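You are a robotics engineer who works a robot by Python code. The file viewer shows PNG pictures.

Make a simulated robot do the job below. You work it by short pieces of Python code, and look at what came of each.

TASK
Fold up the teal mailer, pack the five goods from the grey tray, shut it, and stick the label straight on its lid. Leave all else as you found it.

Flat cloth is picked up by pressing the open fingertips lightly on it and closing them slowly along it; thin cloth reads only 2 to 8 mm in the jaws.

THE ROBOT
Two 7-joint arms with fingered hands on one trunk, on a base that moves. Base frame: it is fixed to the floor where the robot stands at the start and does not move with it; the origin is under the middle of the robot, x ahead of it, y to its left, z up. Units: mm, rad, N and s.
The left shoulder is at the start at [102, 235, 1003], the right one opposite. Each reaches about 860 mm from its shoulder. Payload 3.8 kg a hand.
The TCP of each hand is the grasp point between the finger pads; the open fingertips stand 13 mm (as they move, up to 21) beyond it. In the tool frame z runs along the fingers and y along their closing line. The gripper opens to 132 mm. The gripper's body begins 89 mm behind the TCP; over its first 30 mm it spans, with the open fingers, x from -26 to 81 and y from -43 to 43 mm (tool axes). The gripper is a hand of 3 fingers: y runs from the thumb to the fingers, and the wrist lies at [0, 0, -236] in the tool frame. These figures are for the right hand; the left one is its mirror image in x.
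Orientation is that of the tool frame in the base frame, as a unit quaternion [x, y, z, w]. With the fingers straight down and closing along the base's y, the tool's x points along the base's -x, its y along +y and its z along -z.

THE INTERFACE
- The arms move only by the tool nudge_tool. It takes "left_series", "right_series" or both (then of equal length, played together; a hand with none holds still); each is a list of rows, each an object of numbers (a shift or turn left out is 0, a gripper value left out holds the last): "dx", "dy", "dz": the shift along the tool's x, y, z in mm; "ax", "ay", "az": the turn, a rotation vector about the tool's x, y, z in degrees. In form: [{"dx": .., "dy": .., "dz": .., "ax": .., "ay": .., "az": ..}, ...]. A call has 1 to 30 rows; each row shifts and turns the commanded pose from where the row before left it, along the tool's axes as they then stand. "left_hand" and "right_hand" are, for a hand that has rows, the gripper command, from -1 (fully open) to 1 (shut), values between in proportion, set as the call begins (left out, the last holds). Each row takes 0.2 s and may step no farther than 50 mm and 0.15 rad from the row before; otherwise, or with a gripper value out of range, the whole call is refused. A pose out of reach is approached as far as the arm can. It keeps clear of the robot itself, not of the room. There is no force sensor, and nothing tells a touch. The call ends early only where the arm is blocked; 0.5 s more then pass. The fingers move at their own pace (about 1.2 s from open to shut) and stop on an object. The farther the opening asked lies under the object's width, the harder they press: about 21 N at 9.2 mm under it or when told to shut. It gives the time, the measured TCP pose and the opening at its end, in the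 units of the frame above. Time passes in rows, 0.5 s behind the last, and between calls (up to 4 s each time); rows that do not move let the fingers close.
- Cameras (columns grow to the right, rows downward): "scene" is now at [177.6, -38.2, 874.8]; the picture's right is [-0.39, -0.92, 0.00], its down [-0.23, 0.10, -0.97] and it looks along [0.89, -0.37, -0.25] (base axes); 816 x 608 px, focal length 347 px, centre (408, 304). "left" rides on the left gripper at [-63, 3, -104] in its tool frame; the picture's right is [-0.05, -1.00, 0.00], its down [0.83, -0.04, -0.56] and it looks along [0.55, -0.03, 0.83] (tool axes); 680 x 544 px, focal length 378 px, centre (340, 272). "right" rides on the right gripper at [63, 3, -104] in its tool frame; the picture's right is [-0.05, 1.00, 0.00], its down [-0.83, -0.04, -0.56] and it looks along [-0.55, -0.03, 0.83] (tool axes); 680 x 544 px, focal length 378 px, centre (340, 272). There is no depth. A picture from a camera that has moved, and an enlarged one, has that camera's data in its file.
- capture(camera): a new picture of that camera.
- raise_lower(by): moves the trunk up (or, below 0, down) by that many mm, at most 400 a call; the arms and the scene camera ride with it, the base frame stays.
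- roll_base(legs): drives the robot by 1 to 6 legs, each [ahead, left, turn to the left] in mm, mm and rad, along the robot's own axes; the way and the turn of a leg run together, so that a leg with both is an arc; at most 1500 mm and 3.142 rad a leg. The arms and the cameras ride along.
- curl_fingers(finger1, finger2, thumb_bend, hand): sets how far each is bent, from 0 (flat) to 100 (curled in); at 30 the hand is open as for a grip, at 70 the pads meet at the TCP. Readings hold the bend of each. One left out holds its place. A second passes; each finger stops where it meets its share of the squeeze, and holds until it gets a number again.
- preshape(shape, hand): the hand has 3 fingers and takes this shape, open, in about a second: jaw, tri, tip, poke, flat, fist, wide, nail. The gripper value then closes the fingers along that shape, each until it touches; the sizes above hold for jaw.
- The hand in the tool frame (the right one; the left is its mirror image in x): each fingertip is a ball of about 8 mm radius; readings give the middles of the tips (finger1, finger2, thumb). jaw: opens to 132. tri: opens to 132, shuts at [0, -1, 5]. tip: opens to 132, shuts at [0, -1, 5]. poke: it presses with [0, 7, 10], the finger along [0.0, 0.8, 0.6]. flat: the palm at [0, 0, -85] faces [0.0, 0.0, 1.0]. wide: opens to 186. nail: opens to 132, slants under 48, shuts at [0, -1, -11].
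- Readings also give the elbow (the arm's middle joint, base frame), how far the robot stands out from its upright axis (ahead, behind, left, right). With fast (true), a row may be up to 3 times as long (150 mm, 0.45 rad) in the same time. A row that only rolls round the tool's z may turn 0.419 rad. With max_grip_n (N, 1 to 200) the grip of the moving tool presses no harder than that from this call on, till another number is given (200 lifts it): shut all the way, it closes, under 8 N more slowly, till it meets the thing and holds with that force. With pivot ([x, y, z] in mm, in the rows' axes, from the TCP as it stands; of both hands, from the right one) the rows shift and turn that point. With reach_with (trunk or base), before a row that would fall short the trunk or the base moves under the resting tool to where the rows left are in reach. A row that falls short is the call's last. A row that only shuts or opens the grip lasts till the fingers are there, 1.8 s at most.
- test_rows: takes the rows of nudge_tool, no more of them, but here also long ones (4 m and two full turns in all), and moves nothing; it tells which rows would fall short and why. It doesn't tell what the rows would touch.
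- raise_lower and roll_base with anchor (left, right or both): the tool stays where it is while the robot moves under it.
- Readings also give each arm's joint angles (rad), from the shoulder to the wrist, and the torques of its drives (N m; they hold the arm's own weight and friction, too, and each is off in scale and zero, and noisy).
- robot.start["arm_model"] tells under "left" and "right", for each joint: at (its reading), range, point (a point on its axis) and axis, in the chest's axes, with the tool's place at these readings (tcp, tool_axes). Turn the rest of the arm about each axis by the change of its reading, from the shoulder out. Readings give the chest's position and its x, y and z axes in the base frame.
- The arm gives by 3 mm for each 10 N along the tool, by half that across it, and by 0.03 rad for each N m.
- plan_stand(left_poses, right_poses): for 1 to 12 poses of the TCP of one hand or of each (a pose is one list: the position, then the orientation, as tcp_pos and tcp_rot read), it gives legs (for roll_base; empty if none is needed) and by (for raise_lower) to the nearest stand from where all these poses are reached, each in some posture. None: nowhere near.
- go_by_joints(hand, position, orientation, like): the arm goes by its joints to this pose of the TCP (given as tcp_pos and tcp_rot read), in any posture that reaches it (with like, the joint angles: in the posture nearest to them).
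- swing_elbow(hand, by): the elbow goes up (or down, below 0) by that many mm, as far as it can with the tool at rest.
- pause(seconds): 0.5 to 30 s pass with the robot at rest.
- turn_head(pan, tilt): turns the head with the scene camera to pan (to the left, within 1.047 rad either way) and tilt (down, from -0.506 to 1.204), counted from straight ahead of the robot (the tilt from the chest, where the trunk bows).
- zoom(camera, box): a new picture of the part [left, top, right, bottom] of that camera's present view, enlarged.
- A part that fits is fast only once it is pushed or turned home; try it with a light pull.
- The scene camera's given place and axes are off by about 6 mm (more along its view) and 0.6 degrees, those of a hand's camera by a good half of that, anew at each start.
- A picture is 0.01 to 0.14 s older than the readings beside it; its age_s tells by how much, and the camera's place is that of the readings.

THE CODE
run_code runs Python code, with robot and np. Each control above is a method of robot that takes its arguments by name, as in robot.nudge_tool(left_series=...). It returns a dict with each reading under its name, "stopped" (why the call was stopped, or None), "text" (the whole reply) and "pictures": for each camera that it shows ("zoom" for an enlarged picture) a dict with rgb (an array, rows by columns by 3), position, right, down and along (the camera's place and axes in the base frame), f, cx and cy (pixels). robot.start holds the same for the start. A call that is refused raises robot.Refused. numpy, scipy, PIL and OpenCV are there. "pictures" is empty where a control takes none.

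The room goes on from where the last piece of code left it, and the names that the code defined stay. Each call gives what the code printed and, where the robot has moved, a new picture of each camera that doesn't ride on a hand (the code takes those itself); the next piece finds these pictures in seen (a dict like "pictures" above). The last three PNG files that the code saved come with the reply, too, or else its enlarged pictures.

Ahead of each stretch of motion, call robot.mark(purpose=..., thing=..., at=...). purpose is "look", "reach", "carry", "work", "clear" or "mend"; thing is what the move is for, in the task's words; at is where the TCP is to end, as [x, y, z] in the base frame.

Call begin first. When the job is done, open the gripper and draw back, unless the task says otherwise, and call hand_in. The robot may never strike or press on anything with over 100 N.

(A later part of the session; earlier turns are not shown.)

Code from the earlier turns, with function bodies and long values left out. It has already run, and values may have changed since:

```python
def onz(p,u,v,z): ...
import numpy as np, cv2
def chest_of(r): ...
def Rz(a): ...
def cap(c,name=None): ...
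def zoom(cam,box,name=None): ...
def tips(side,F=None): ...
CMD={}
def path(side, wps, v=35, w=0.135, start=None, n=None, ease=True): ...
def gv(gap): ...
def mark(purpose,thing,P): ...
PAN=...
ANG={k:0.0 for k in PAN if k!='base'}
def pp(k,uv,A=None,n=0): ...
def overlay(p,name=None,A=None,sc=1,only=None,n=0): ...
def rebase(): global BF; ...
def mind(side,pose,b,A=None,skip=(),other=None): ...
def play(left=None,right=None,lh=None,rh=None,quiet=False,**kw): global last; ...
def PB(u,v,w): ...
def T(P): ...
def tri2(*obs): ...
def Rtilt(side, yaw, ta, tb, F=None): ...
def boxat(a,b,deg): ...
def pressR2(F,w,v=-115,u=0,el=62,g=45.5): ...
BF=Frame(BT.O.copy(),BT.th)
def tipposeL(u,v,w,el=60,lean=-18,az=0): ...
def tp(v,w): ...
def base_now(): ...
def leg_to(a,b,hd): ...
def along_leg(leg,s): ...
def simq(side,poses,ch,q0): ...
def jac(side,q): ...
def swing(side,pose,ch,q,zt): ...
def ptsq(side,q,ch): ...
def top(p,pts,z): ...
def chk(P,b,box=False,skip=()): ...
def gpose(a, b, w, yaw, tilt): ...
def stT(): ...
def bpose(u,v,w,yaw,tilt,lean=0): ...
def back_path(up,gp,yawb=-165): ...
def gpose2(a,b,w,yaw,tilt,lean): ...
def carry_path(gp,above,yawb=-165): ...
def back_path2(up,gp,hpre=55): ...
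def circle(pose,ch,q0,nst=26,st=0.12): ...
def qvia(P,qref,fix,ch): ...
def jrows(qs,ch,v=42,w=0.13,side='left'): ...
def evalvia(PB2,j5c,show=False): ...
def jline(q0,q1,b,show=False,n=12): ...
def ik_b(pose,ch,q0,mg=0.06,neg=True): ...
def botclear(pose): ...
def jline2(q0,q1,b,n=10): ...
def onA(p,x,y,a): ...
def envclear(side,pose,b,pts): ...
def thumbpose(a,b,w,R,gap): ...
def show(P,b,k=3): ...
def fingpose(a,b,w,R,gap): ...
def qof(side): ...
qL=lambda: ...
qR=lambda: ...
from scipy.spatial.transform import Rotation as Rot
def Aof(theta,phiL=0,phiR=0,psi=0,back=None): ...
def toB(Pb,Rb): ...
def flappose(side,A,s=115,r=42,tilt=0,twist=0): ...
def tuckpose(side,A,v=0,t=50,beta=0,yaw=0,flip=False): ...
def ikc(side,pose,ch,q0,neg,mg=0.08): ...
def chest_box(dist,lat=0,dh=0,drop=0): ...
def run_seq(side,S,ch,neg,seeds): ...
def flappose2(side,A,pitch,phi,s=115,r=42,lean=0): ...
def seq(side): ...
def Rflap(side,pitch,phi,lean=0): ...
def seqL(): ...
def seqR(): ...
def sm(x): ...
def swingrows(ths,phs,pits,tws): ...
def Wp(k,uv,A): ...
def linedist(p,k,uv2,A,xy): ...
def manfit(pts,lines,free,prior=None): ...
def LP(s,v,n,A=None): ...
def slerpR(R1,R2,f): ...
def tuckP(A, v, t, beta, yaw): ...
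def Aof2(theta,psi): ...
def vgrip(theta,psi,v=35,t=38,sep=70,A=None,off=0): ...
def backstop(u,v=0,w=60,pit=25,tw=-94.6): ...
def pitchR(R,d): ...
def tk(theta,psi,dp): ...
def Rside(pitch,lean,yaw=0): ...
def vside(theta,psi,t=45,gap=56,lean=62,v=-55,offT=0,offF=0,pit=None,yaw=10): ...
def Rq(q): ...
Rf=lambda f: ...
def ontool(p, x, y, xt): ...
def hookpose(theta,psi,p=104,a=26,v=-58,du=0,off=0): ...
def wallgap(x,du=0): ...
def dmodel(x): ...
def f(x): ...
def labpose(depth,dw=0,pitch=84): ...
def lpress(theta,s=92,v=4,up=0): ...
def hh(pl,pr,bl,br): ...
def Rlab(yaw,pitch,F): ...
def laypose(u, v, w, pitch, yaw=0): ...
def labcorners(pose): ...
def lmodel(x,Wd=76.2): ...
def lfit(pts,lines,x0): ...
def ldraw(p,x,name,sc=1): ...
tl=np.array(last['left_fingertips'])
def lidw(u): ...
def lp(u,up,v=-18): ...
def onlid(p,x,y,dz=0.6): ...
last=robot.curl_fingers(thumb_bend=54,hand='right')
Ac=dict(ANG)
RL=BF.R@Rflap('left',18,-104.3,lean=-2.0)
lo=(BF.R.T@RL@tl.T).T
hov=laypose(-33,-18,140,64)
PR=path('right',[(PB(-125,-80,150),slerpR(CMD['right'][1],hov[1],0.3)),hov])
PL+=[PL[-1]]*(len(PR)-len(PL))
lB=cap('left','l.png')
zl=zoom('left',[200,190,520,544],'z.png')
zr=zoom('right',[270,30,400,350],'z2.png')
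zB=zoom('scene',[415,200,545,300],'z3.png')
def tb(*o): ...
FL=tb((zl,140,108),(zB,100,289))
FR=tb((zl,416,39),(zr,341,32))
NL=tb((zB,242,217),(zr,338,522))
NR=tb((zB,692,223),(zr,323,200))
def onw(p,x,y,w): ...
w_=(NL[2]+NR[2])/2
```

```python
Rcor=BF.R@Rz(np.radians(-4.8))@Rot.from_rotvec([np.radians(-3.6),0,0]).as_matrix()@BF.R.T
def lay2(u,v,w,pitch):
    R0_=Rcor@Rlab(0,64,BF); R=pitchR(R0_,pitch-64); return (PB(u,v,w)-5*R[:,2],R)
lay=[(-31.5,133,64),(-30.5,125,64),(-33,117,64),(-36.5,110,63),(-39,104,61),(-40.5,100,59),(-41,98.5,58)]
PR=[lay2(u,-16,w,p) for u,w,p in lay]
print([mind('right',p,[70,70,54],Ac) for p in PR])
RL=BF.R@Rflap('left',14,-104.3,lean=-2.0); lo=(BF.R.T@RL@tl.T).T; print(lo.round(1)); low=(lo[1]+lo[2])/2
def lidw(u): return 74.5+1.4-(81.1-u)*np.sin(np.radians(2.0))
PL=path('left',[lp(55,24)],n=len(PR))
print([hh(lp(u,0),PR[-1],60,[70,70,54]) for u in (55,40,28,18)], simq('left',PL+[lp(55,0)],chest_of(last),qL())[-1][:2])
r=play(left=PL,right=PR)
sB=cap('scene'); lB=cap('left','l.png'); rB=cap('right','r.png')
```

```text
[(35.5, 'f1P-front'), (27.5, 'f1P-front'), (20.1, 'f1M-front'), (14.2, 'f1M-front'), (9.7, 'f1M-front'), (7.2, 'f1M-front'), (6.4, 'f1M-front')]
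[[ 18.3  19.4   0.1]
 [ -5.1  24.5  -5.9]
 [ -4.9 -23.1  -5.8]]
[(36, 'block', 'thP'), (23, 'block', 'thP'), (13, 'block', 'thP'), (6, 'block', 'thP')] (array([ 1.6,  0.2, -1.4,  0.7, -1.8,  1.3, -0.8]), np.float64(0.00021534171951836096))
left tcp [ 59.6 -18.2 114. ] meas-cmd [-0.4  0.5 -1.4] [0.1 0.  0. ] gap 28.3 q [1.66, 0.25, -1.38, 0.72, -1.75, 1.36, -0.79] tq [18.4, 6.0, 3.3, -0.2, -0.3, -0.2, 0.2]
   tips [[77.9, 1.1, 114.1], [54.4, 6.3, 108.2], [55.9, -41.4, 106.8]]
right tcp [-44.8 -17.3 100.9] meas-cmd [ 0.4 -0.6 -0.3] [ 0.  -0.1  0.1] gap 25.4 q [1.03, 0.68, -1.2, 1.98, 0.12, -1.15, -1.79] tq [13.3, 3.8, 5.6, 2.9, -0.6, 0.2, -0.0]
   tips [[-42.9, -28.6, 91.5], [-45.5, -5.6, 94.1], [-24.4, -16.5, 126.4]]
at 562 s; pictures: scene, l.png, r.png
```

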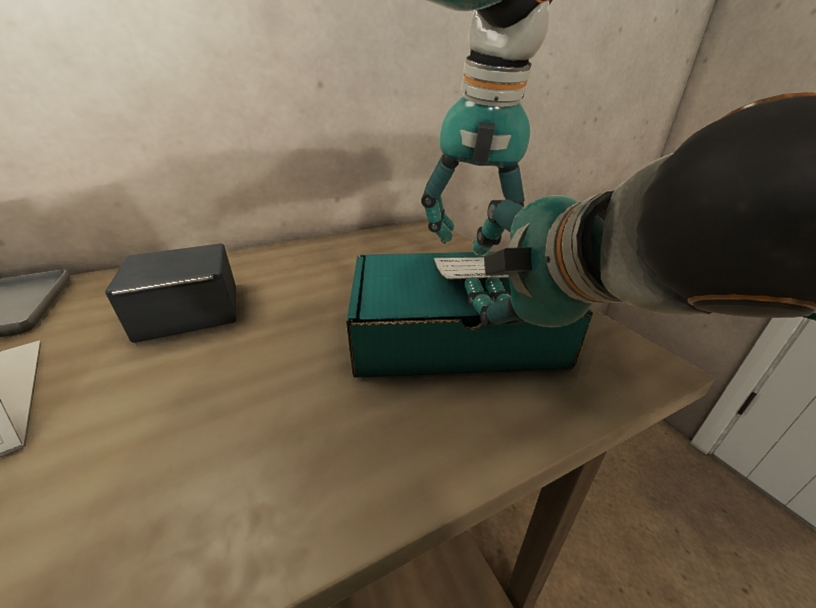

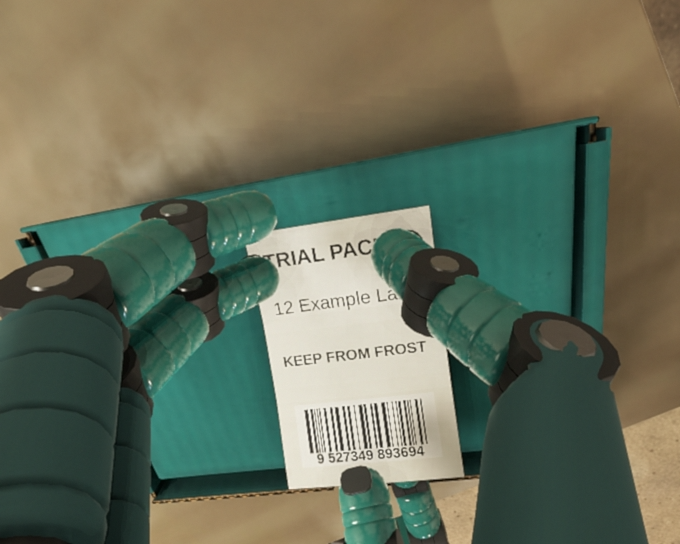

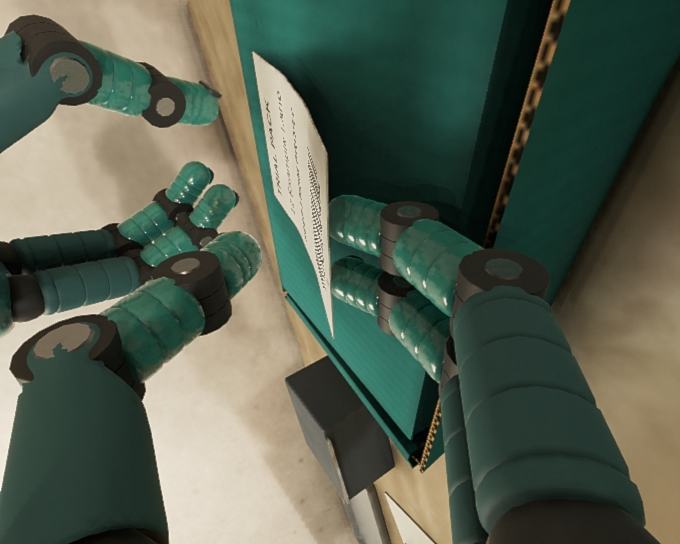

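```python
a=onlid(lB,429.5,205); b=onlid(lB,277,232); print('far edge',a,b,'angle',np.degrees(np.arctan2(-(b-a)[0],(b-a)[1])))
c=onlid(lB,120,208,0); d=onlid(lB,570,122,0); print('lid back',c,d,np.degrees(np.arctan2(-(c-d)[0],(c-d)[1])))
print('lid right',onlid(lB,576,130,0),onlid(lB,572,300,0),'left',onlid(lB,41,234,0))
NL=tb((lB,288,489),(rB,334,338)); NR=tb((lB,465,479),(rB,326,150)); FR=tb((lB,429.5,205),(rB,253,51)); print(NL,NR,FR)
zl=zoom('left',[215,180,500,520],'z.png')
```

```text
far edge [ 62.4 -56.6  75.8] [62.4  4.3 75.8] angle -0.0
lid back [83.5 65.5 76. ] [  82.4 -107.1   75.9] -0.36514776473254706
lid right [  79.4 -109.1   75.8] [  12.4 -109.5   73.5] left [ 79.3 104.4  75.8]
[-46.4  21.7 101.7] [-47.9 -54.5 101.9] [ 62.1 -56.   75.3]
at 562 s; pictures: z.png
```

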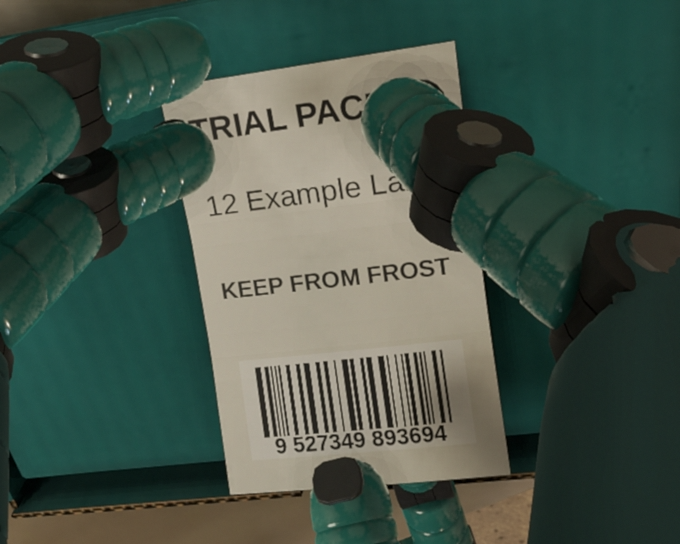

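```python
PL=[lp(54,14),lp(54,5),lp(54,0),lp(54,-3),lp(54,-5),lp(54,-5),lp(49,-5),lp(43,-5),lp(37,-5),lp(32,-5),lp(29,-5)]
PR=[CMD['right']]*6+[lay2(-41+0.5*i,-16,98.5-0.3*i,58) for i in range(1,6)]
mark('work','label',PL[-1][0])
r=play(left=PL,right=PR)
sB=cap('scene'); lB=cap('left','l.png'); rB=cap('right','r.png')
```

```text
left tcp [ 37.1 -16.7  89.9] meas-cmd [3.1 2.  4.5] [-0.6 -0.4  0.3] gap 29.6 q [1.61, 0.31, -1.41, 0.91, -1.79, 1.33, -0.64] tq [9.4, 1.9, 1.2, 2.1, 1.4, 0.5, -0.0]
   tips [[55.3, 2.7, 89.9], [32.4, 8.6, 84.4], [33.3, -39.1, 84.2]]
right tcp [-43.4 -17.3  98.3] meas-cmd [-0.7 -0.6 -1.4] [ 0.  -0.1  0.1] gap 27.4 q [1.03, 0.67, -1.2, 1.97, 0.12, -1.14, -1.79] tq [12.7, 3.6, 6.0, 3.0, -0.7, 0.3, 0.0]
   tips [[-41.2, -29.4, 89.4], [-44.1, -5.7, 91.5], [-21.9, -16.4, 125.8]]
at 565 s; pictures: scene, l.png, r.png
```

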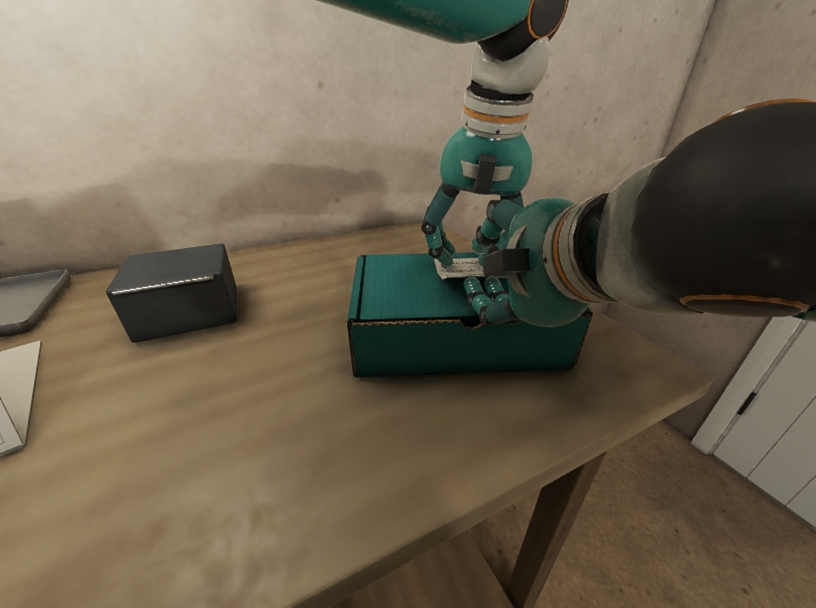

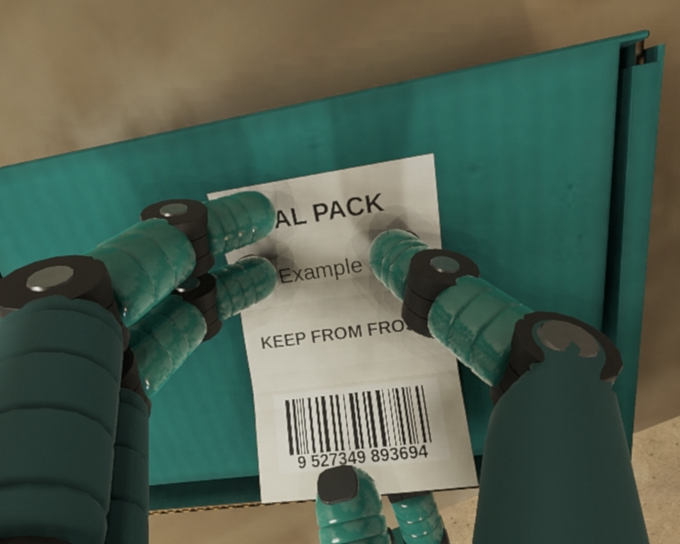

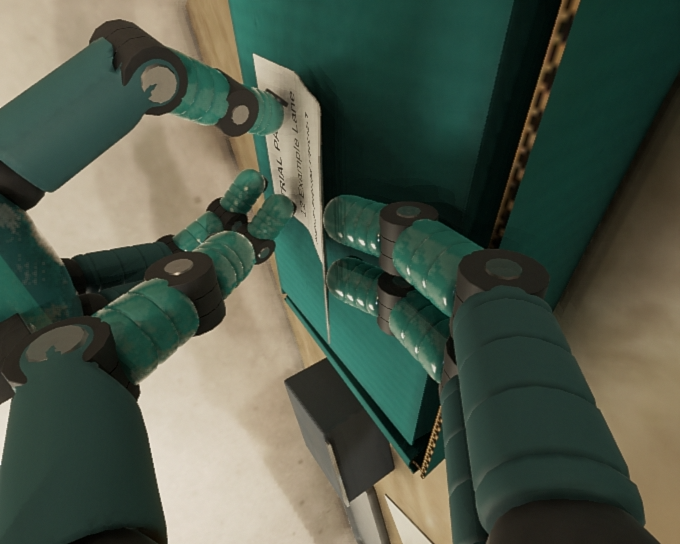

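```python
PR=[lay2(u,-16,w,58) for u,w in ((-41,97),(-44,97),(-47,97),(-50,97),(-53,97),(-57,97.5))]
print([mind('right',p,[70,70,54],Ac) for p in PR])
mark('clear','label',PR[-1][0])
r=play(right=PR)
sB=cap('scene'); lB=cap('left','l.png'); rB=cap('right','r.png')
```

```text
[(4.9, 'f1M-front'), (4.5, 'f1M-front'), (4.5, 'f1M-front'), (4.6, 'f1M-front'), (4.2, 'f1M-front'), (4.8, 'f1M-front')]
left tcp [ 37.  -16.2  90. ] meas-cmd [3.  2.6 4.6] [-0.6 -0.4  0.2] gap 30.6 q [1.61, 0.31, -1.41, 0.91, -1.79, 1.33, -0.65] tq [9.9, 1.1, 1.5, 1.4, 1.2, 0.2, 0.0]
   tips [[55.3, 3.3, 90.0], [32.4, 9.2, 84.5], [32.4, -38.7, 83.1]]
right tcp [-60.6 -16.7 100.3] meas-cmd [ 0.6 -0.   0.1] [ 0.1 -0.3  0.2] gap 28.0 q [0.99, 0.69, -1.19, 2.04, 0.09, -1.19, -1.79] tq [12.0, 3.5, 5.8, 3.3, -0.7, 0.3, -0.0]
   tips [[-58.4, -28.8, 91.4], [-61.4, -5.1, 93.5], [-37.9, -15.7, 127.7]]
at 566 s; pictures: scene, l.png, r.png
```

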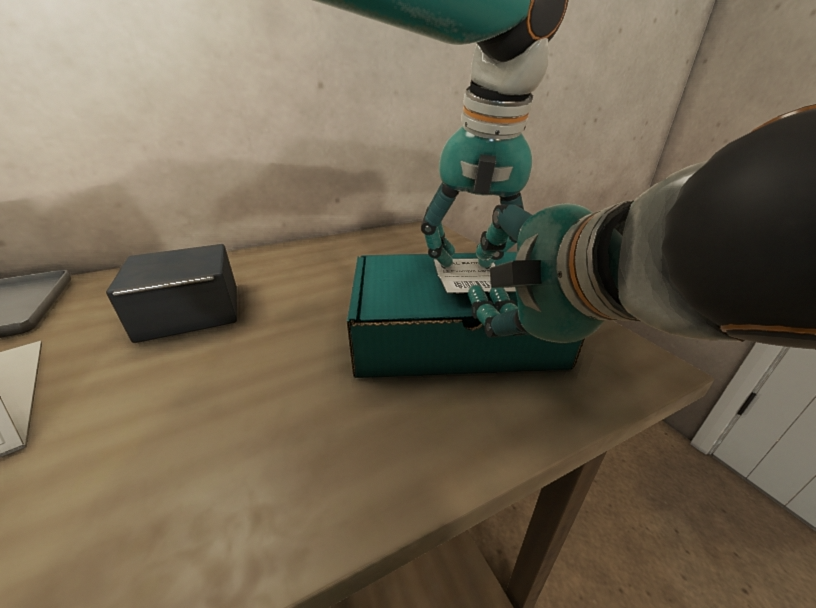

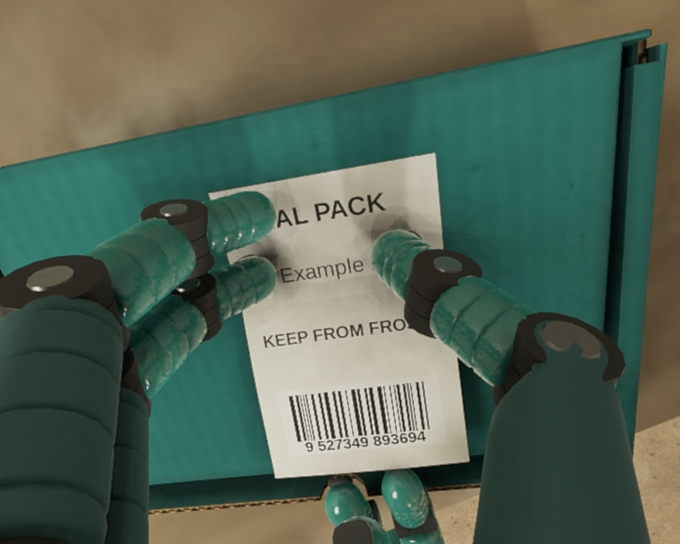

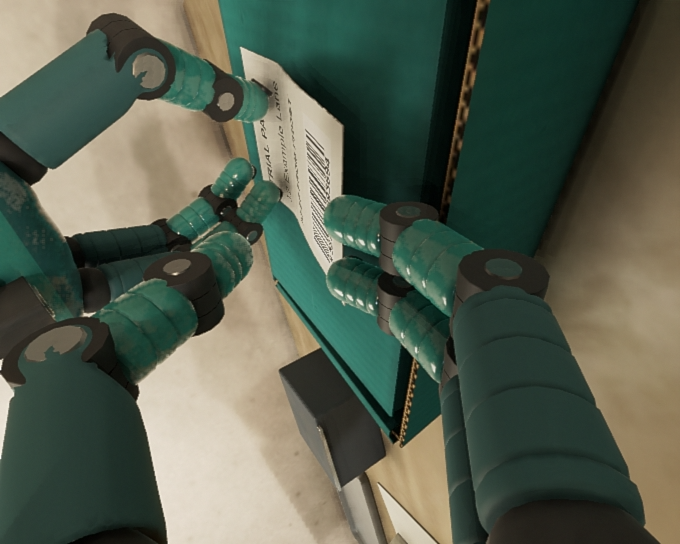

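```python
PR=[lay2(u,-16+dv,w,58) for u,dv,w in ((-61,0,98),(-67,-1,99),(-76,-3,101),(-86,-6,104))]
print([mind('right',p,[70,70,54],Ac) for p in PR])
r=play(right=PR)
sB=cap('scene'); lB=cap('left','l.png'); rB=cap('right','r.png')
```

```text
[(5.8, 'f1D-front'), (7.5, 'f1D-front'), (10.3, 'f1D-front'), (14.8, 'f1T-front')]
left tcp [ 36.7 -16.6  89.7] meas-cmd [2.8 2.1 4.3] [-0.7 -0.3  0.2] gap 30.9 q [1.61, 0.31, -1.41, 0.91, -1.79, 1.33, -0.65] tq [10.5, 0.6, 1.6, 1.4, 1.1, 0.2, 0.0]
   tips [[55.0, 2.8, 89.6], [32.1, 8.7, 84.2], [32.1, -39.2, 82.8]]
right tcp [-90.4 -22.7 104.9] meas-cmd [-0.2  0.  -1.8] [ 0.1 -0.3  0.2] gap 28.0 q [0.96, 0.73, -1.2, 2.15, 0.06, -1.25, -1.78] tq [12.1, 3.0, 5.8, 3.6, -0.8, 0.2, 0.0]
   tips [[-88.2, -34.8, 96.0], [-91.2, -11.0, 98.1], [-67.6, -21.7, 132.3]]
at 568 s; pictures: scene, l.png, r.png
```

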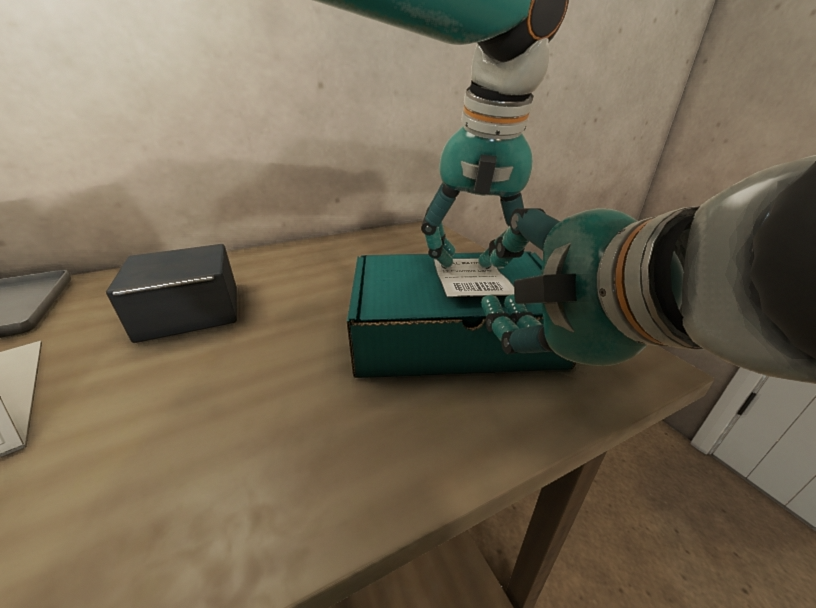

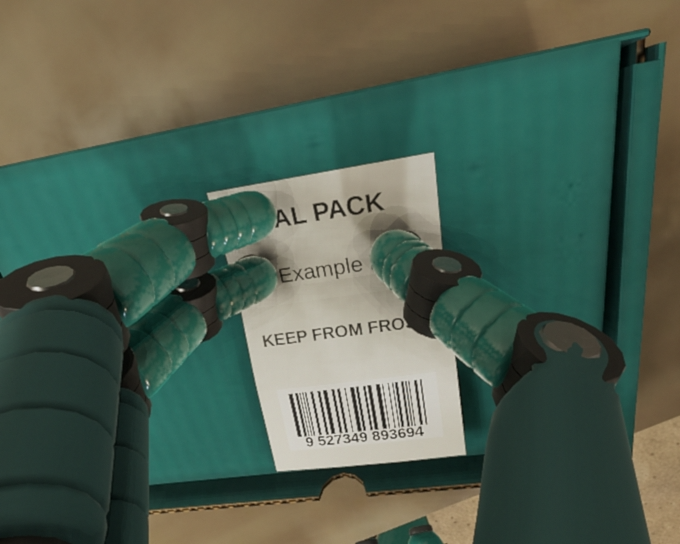

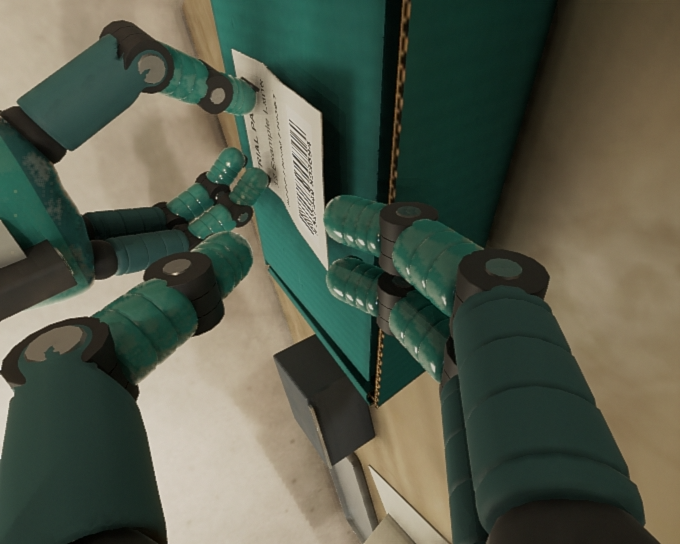

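```python
RR=CMD['right'][1]
rest=(PB(-150,-215,150),Rlab(0,62,BF))
PR=path('right',[(PB(-125,-70,125),RR),rest])
us=[25,19,12,5,-2,-9,-16,-23,-30,-36,-42,-46,-48,-48]
PL=[CMD['left']]*2+[lp(u,-4.5 if u>0 else -4) for u in us]
PR+=[PR[-1]]*(len(PL)-len(PR))
print(min(hh(a,b,60,[70,70,54]) for a,b in zip(PL,PR)),simq('right',PR,chest_of(last),qR())[-1][:2],simq('left',PL,chest_of(last),qL())[-1][:2])
mark('work','label',PL[-1][0])
r=play(left=PL,right=PR)
sB=cap('scene'); lB=cap('left','l.png'); rB=cap('right','r.png'); zB=zoom('scene',[340,200,600,400],'z.png')
```

```text
(55, 'block', 'thD') (array([ 0.7,  1.5, -1. ,  2.3,  0. , -0.5, -1.6]), np.float64(1.7639159159622595e-12)) (array([ 1.6,  0.4, -1.4,  1.3, -1.8,  1.4, -0.3]), np.float64(1.2891706052497737e-09))
left tcp [-40.7 -20.7  88.5] meas-cmd [ 2.3 -2.   4.7] [-0.7 -0.3  0.2] gap 30.0 q [1.59, 0.41, -1.42, 1.32, -1.86, 1.4, -0.34] tq [10.5, 2.7, 2.1, 1.7, 1.2, 0.3, -0.0]
   tips [[-22.5, -1.3, 88.4], [-45.4, 4.6, 83.0], [-45.0, -42.8, 82.2]]
right tcp [-149.4 -213.5  150.8] meas-cmd [0.6 1.5 0.8] [ 0.1  0.2 -0.2] gap 28.0 q [0.68, 1.5, -1.0, 2.33, 0.04, -0.55, -1.61] tq [7.6, 8.0, 5.3, 1.7, -0.4, 0.2, -0.0]
   tips [[-145.7, -224.8, 141.3], [-150.6, -201.5, 144.8], [-128.5, -212.8, 179.7]]
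at 571 s; pictures: scene, l.png, r.png, z.png
```

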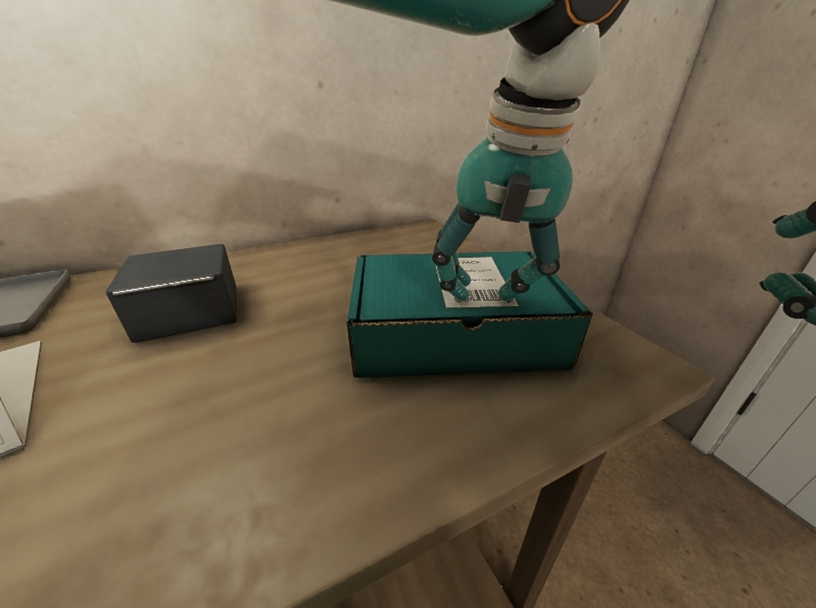

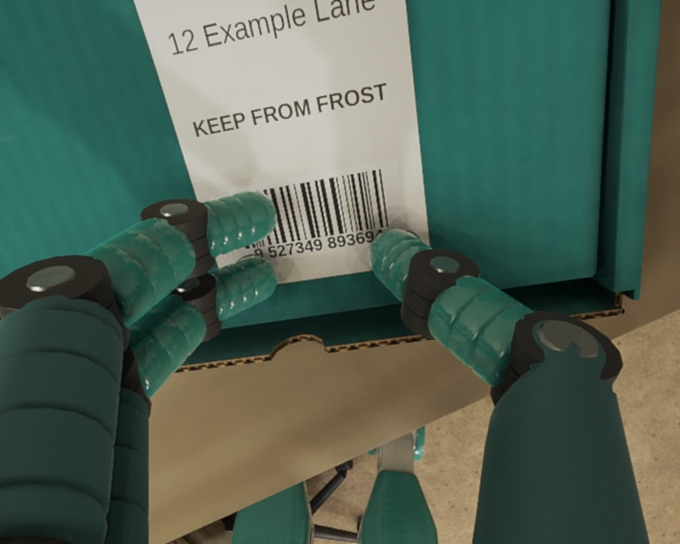

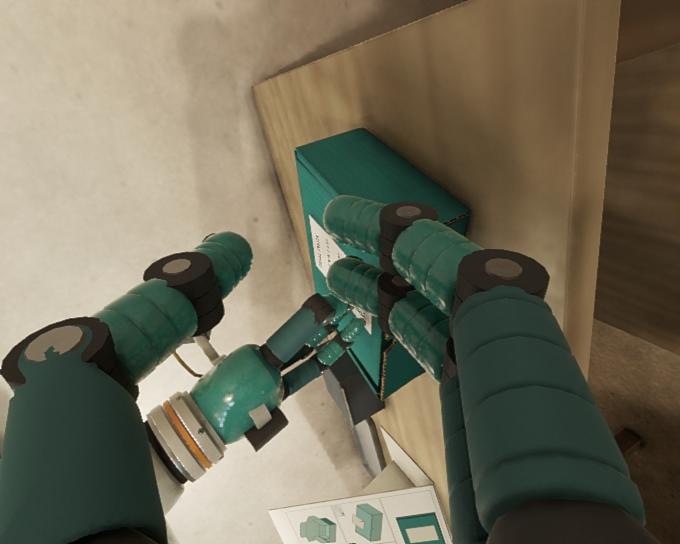

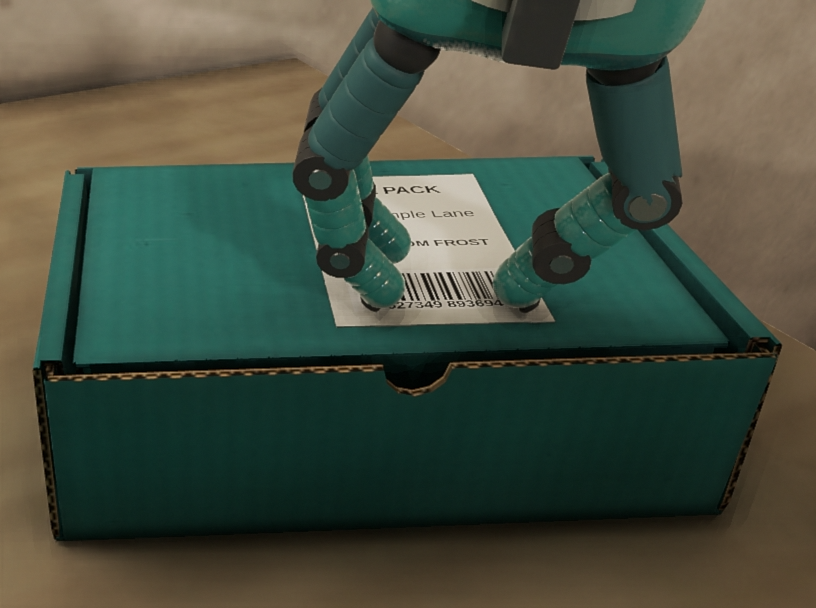

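```python
PL=[lp(-47,0),lp(-46,8),lp(-40,28),lp(-22,58),lp(0,82),lp(8,90)]
mark('clear','label',PL[-1][0])
r=play(left=PL[:2],quiet=True)
r=play(left=PL[2:],lh=-1.0,max_grip_n=200)
sB=cap('scene'); lB=cap('left','l.png'); zB=zoom('scene',[415,235,545,330],'z.png'); zr=zoom('right',[280,150,400,380],'z2.png')
```

```text
left tcp [ 13.5 -17.9 180.4] meas-cmd [0.5 0.9 0.7] [-0.1  0.2 -0.1] gap 131.0 q [1.72, 0.41, -1.34, 1.09, -1.73, 1.5, -0.57] tq [17.5, 6.4, 4.7, -0.1, -0.3, -0.2, 0.1]
   tips [[43.8, 50.5, 185.3], [21.9, 56.8, 179.4], [-3.9, -90.8, 169.3]]
right tcp [-150.1 -213.4  150. ] meas-cmd [-0.1  1.6 -0. ] [ 0.1  0.2 -0.2] gap 28.0 q [0.68, 1.5, -1.0, 2.33, 0.04, -0.55, -1.61] tq [7.8, 9.0, 5.4, 1.8, -0.5, 0.2, -0.0]
   tips [[-146.4, -224.7, 140.5], [-151.3, -201.4, 144.0], [-129.2, -212.7, 178.9]]
at 573 s; pictures: scene, l.png, z.png, z2.png
```

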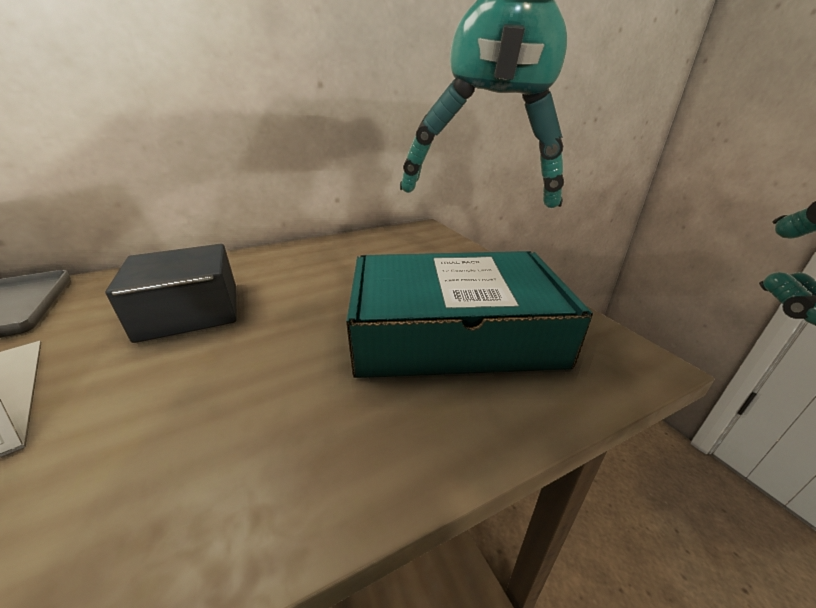

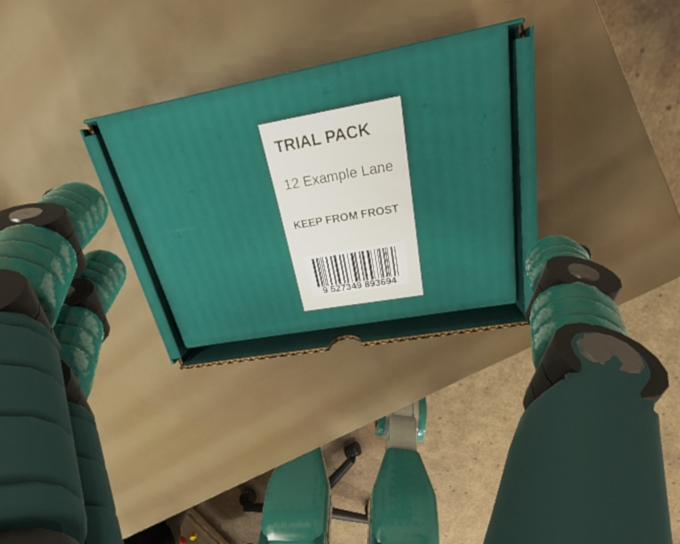

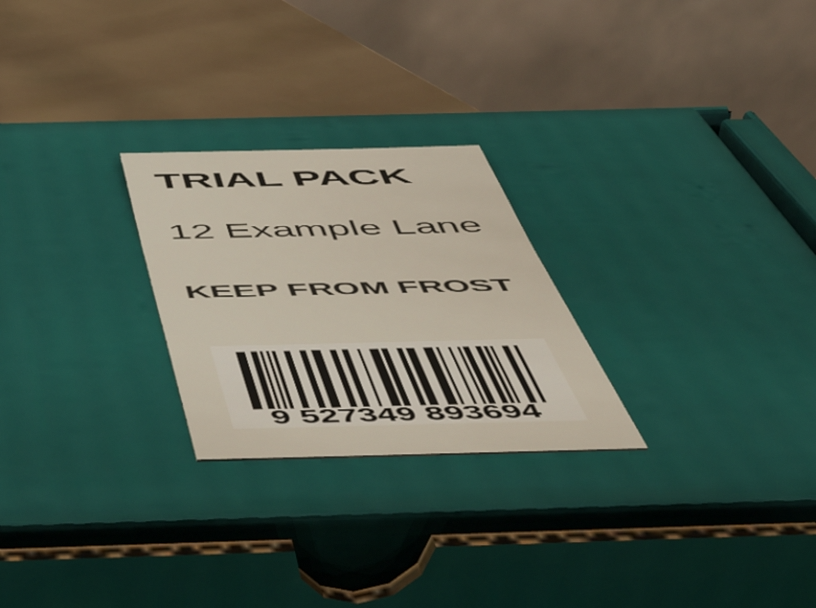

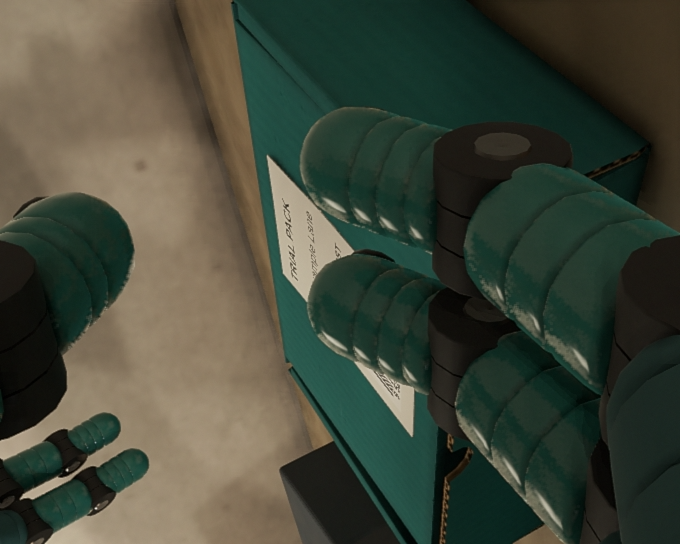

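```python
zl=zoom('left',[230,80,450,330],'z.png'); z1=zoom('scene',[425,248,505,285],'z2.png'); z2=zoom('right',[295,200,345,280],'z3.png')
pts={'FL':(259,125),'FR':(400.5,96.5),'NL':(304.5,310.5),'NR':(423,294.5)}
Lc={k:onlid(lB,*v) for k,v in pts.items()}; print(Lc)
lid={k:onlid(lB,*v,0) for k,v in {'bl':(103,120),'br':(509,25),'fl':(184,347),'fr':(516,302)}.items()}; print(lid)
ang=lambda a,b: np.degrees(np.arctan2((b-a)[1],(b-a)[0]))
print('label axis',ang(Lc['NL']+Lc['NR'],Lc['FL']+Lc['FR']),'lid axis',ang(lid['fl']+lid['fr'],lid['bl']+lid['br']))
print('centre offset',(sum(Lc.values())-sum(lid.values()))/4)
for k,xy in {'FL':(121,153),'FR':(479,145.5),'NL':(196.5,460),'NR':(648,448)}.items(): X=tb((lB,*pts[k]),(zB,*xy)); print(k,X,round(X[2]-lidw(X[0]),1))
```

```text
{'FL': array([60.2, 19.6, 75.8]), 'FR': array([ 59.1, -55.8,  75.7]), 'NL': array([-52.6,  21.2,  71.9]), 'NR': array([-53.6, -54.2,  71.8])}
{'bl': array([ 79.6, 104.2,  75.9]), 'br': array([  79.4, -109.9,   75.8]), 'fl': array([-67.1, 110.6,  70.8]), 'fr': array([ -68.2, -109.1,   70.8])}
label axis -0.8130119235391704 lid axis -1.4014520507333472
centre offset [ -2.6 -16.2   0.5]
FL [60.1 19.3 77.3] 2.1
FR [ 58.9 -56.   77.6] 2.5
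NL [-52.7  21.1  71.7] 0.5
NR [-53.9 -54.7  71.8] 0.6
at 573 s; pictures: z.png, z2.png, z3.png
```

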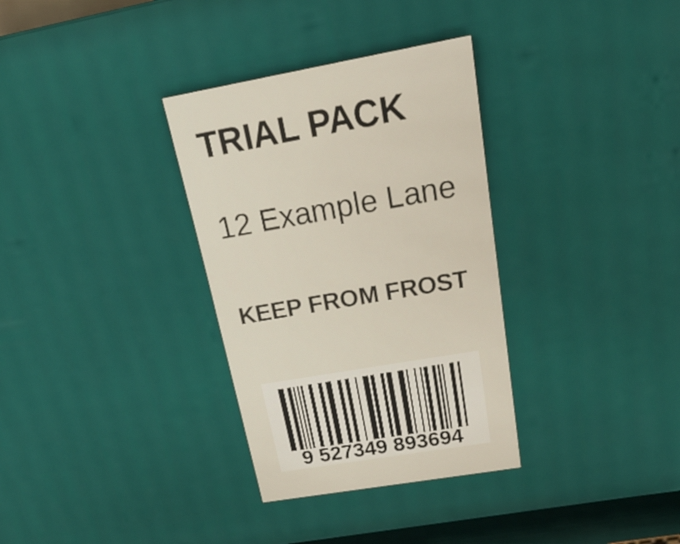

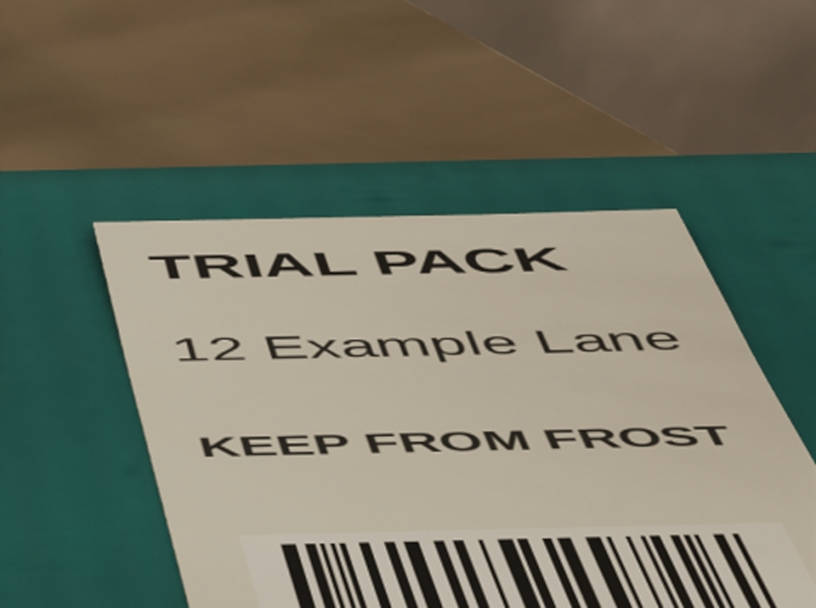

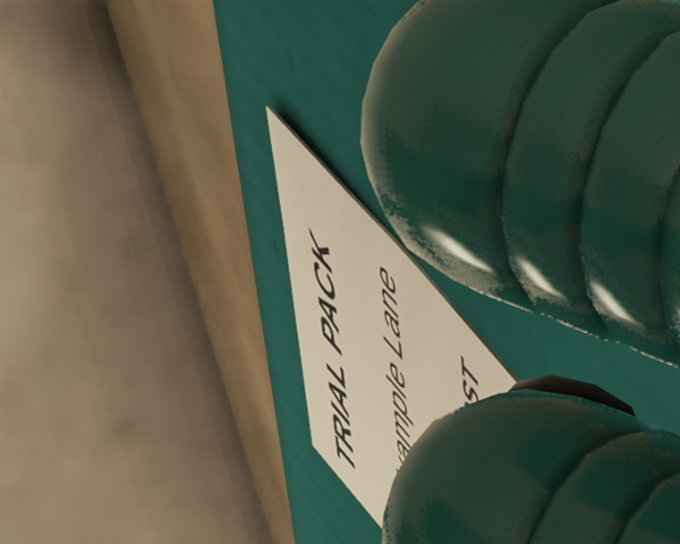

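```python
PL=path('left',[lp(50,40),lp(52,10)+(12,)])
PL+=[lp(52,4),lp(52,0),lp(52,-3),lp(52,-5)]+[lp(52,-5)]*4+[lp(u,-5) for u in (48,44,40,36,32,28,24,20,16)]
print(len(PL),max(x[1] for x in simq('left',PL,chest_of(last),qL())))
mark('work','label',PL[-1][0])
n0=len(PL)-17
r=play(left=PL[:n0],lh=gv(30),quiet=True); print(last['left_finger_gap'],np.round(tips('left',BF),1).tolist())
r=play(left=PL[n0:])
lB=cap('left','l.png'); z2=zoom('right',[295,200,345,280],'z3.png')
```

```text
23 0.0009573144763014488
40.3 [[74.1, 1.2, 101.5], [51.3, 8.9, 95.9], [49.5, -51.6, 94.0]]
left tcp [ 22.8 -20.3  90.1] meas-cmd [ 1.8 -1.6  5.1] [-0.9 -0.4  0.3] gap 31.6 q [1.6, 0.34, -1.41, 1.0, -1.81, 1.34, -0.58] tq [8.8, 1.5, 1.0, 0.9, 1.3, 0.9, -0.2]
   tips [[40.4, -1.6, 90.2], [18.5, 3.7, 83.9], [18.0, -45.5, 84.2]]
right tcp [-150.6 -213.3  149.8] meas-cmd [-0.6  1.7 -0.2] [ 0.1  0.2 -0.2] gap 28.0 q [0.68, 1.5, -1.0, 2.33, 0.04, -0.55, -1.61] tq [8.0, 8.9, 5.3, 2.0, -0.5, 0.2, -0.0]
   tips [[-146.9, -224.5, 140.3], [-151.7, -201.3, 143.8], [-129.7, -212.6, 178.7]]
at 579 s; pictures: scene, l.png, z3.png
```

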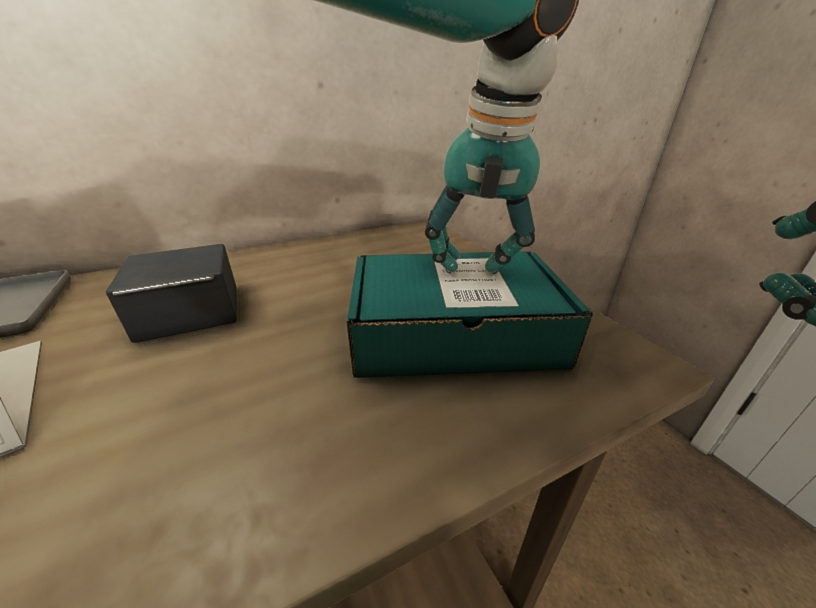

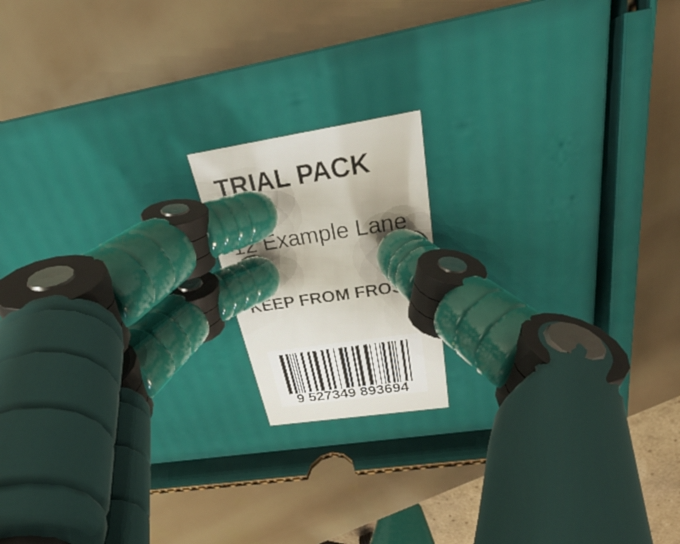

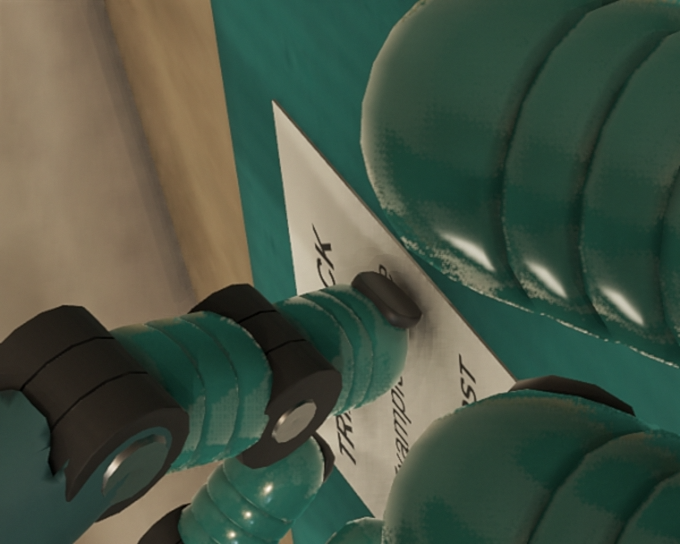

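```python
PL=[lp(u,-4.5) for u in np.arange(12,-47,-4.5)]+[lp(-47,-4.5)]*2+[lp(-46,0),lp(-45,8)]
r=play(left=PL,quiet=True)
endL=(PB(-10,60,215),BF.R@Rflap('left',16,-96))
PL=path('left',[lp(-40,40)+(20,),endL])
mark('clear','label',endL[0])
r=play(left=PL,right=[CMD['right']]*len(PL),lh=-1.0,rh=-1.0)
sB=cap('scene'); lB=cap('left','l.png'); zB=zoom('scene',[340,215,600,395],'z.png'); z2=zoom('right',[285,180,385,380],'z3.png')
```

```text
left tcp [-12.3  59.4 211.7] meas-cmd [-2.3 -0.6 -3.3] [ 0.1  0.  -0.2] gap 131.9 q [1.7, 0.72, -1.31, 1.54, -1.72, 1.52, -0.29] tq [15.7, 5.6, 5.9, -0.1, -0.3, -0.1, 0.2]
   tips [[7.5, 131.9, 212.4], [-14.0, 133.9, 205.3], [-19.0, -15.6, 205.9]]
right tcp [-150.  -214.8  149.8] meas-cmd [-0.   0.2 -0.2] [ 0.2  0.2 -0.2] gap 131.6 q [0.68, 1.5, -1.0, 2.33, 0.04, -0.55, -1.61] tq [8.1, 8.5, 5.2, 2.0, -0.4, 0.1, -0.1]
   tips [[-177.7, -224.9, 80.7], [-182.7, -201.6, 84.9], [-110.8, -214.0, 215.4]]
at 585 s; pictures: scene, l.png, z.png, z3.png
```

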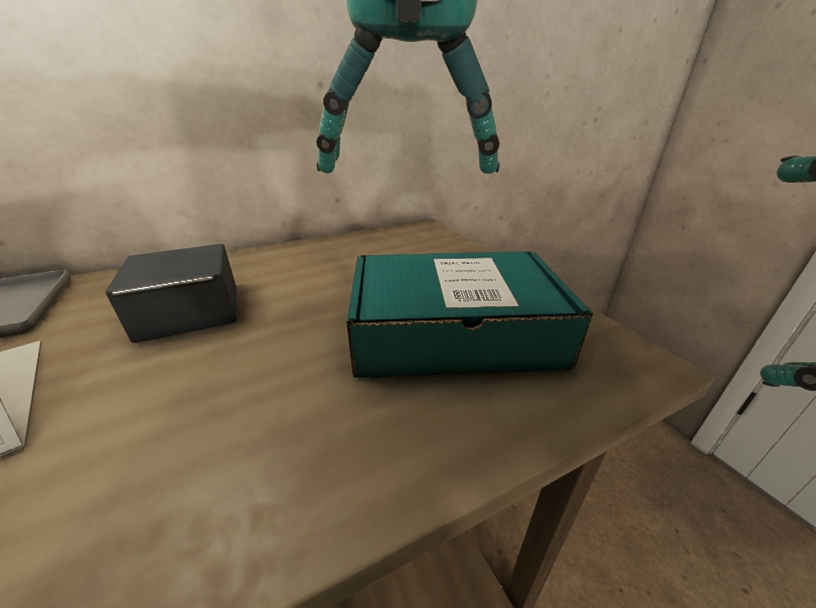

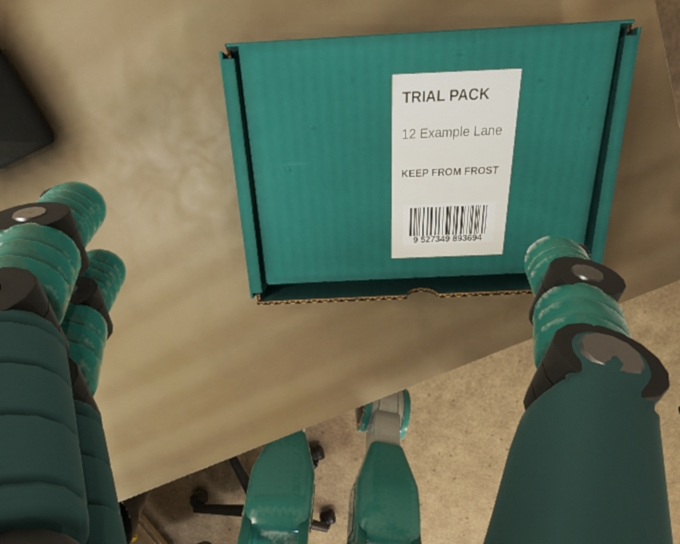

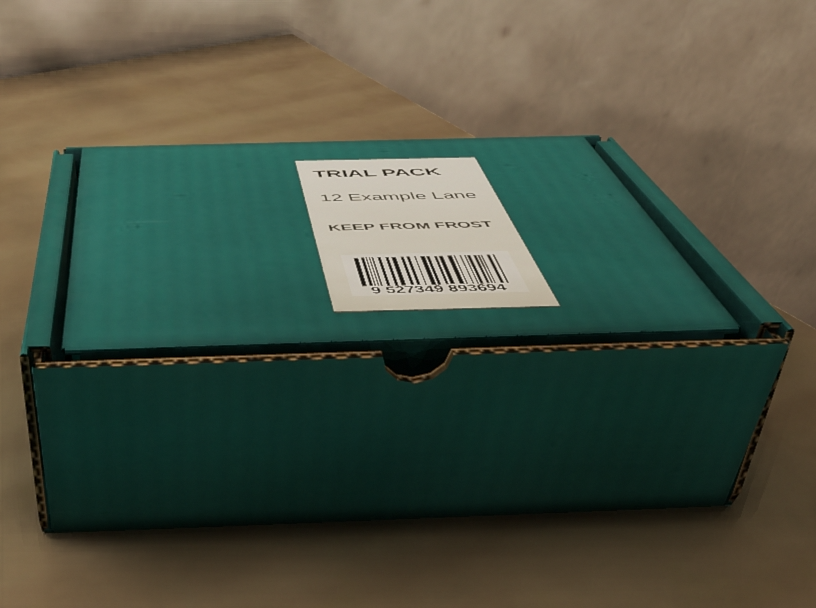

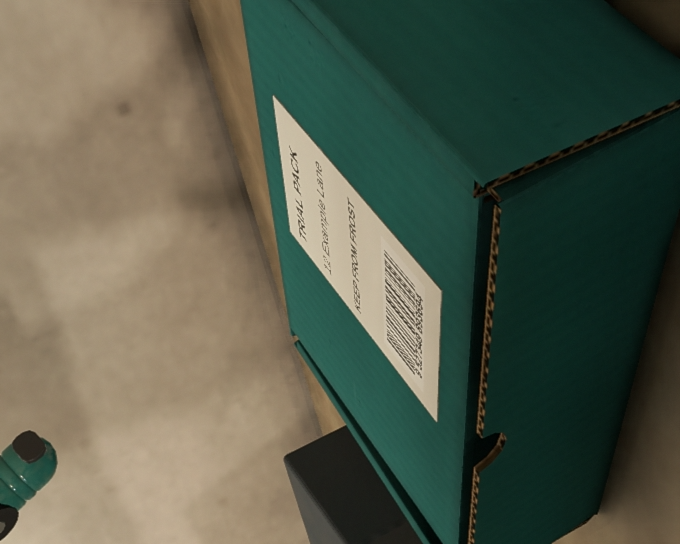

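```python
zB=zoom('scene',[340,215,600,395]); lB=cap('left'); rB=cap('right','r.png')
ANG.update(Aof2(92,85))
manfit([(zB,'lid',(299.3,110),(64,351)),(zB,'lid',(299.3,-110),(738,333)),(zB,'lid',(149.7,110),(82,149)),(zB,'lid',(149.7,-110),(583,137)),(zB,'front',(-149.5,0),(418,355)),(zB,'front',(-76.5,117.3),(51,531)),(zB,'front',(-149.5,117.3),(36,367)),(zB,'base',(-76.5,-120.2),(732,504)),
        (lB,'lid',(299.3,110),(268,282)),(lB,'lid',(149.7,110),(239,45)),(lB,'lid',(149.7,-110),(621,23)),(lB,'front',(-149.5,117.3),(257,303))],[],['du','dv','dth','back','lid','front'])
Lc={k:onlid(lB,*v) for k,v in {'FL':(392.5,74),'FR':(521.5,68.5),'NL':(391,258),'NR':(503,253.5)}.items()}
print(Lc,'label axis vs lid',round(ang(Lc['NL']+Lc['NR'],Lc['FL']+Lc['FR'])-ANG['dth'],1))
for k,xy,xz in (('FL',(392.5,74),(295,160)),('FR',(521.5,68.5),(475,157)),('NL',(391,258),(332,311)),('NR',(503,253.5),(560,305))):
    X=tb((lB,*xy),(zB,*xz)); print(k,round(X[2]-lidw(X[0]),1),end='; ')
print([T(X).round(0).tolist() for X in Wp('base',PAN['base'][3],ANG)])
overlay(zB,'o1.png',only=['lid','front','spL','spR'])
zT=zoom('scene',[0,220,260,470],'z.png')
```

```text
{'du': -1.4, 'dv': 0.0, 'dth': -0.3, 'back': 84.5, 'lid': 97.9, 'front': 87.6} theta 92.4 [-0.8, 0.8, -1.6, -0.3, -0.1, -0.3, -1.0, 0.1, -1.5, -1.9, 0.4, 0.5, -0.9, -1.9, -1.2, 0.6, 0.1, 1.6, 0.2, -0.5, 2.7, -0.0, 1.1, 2.0, -0.1, 0.0, -0.0, -0.1, 0.1, -0.0]
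{'FL': array([62.1, 21.1, 75.8]), 'FR': array([ 61. , -54.1,  75.8]), 'NL': array([-51.1,  22.8,  71.9]), 'NR': array([-51.7, -53.6,  71.9])} label axis vs lid -0.3
FL 0.1; FR -0.5; NL -0.4; NR -0.6; [[77.0, 130.0, 1.0], [218.0, 72.0, 1.0], [310.0, 294.0, 1.0], [168.0, 352.0, 1.0]]
at 585 s; pictures: r.png, o1.png, z.png
```

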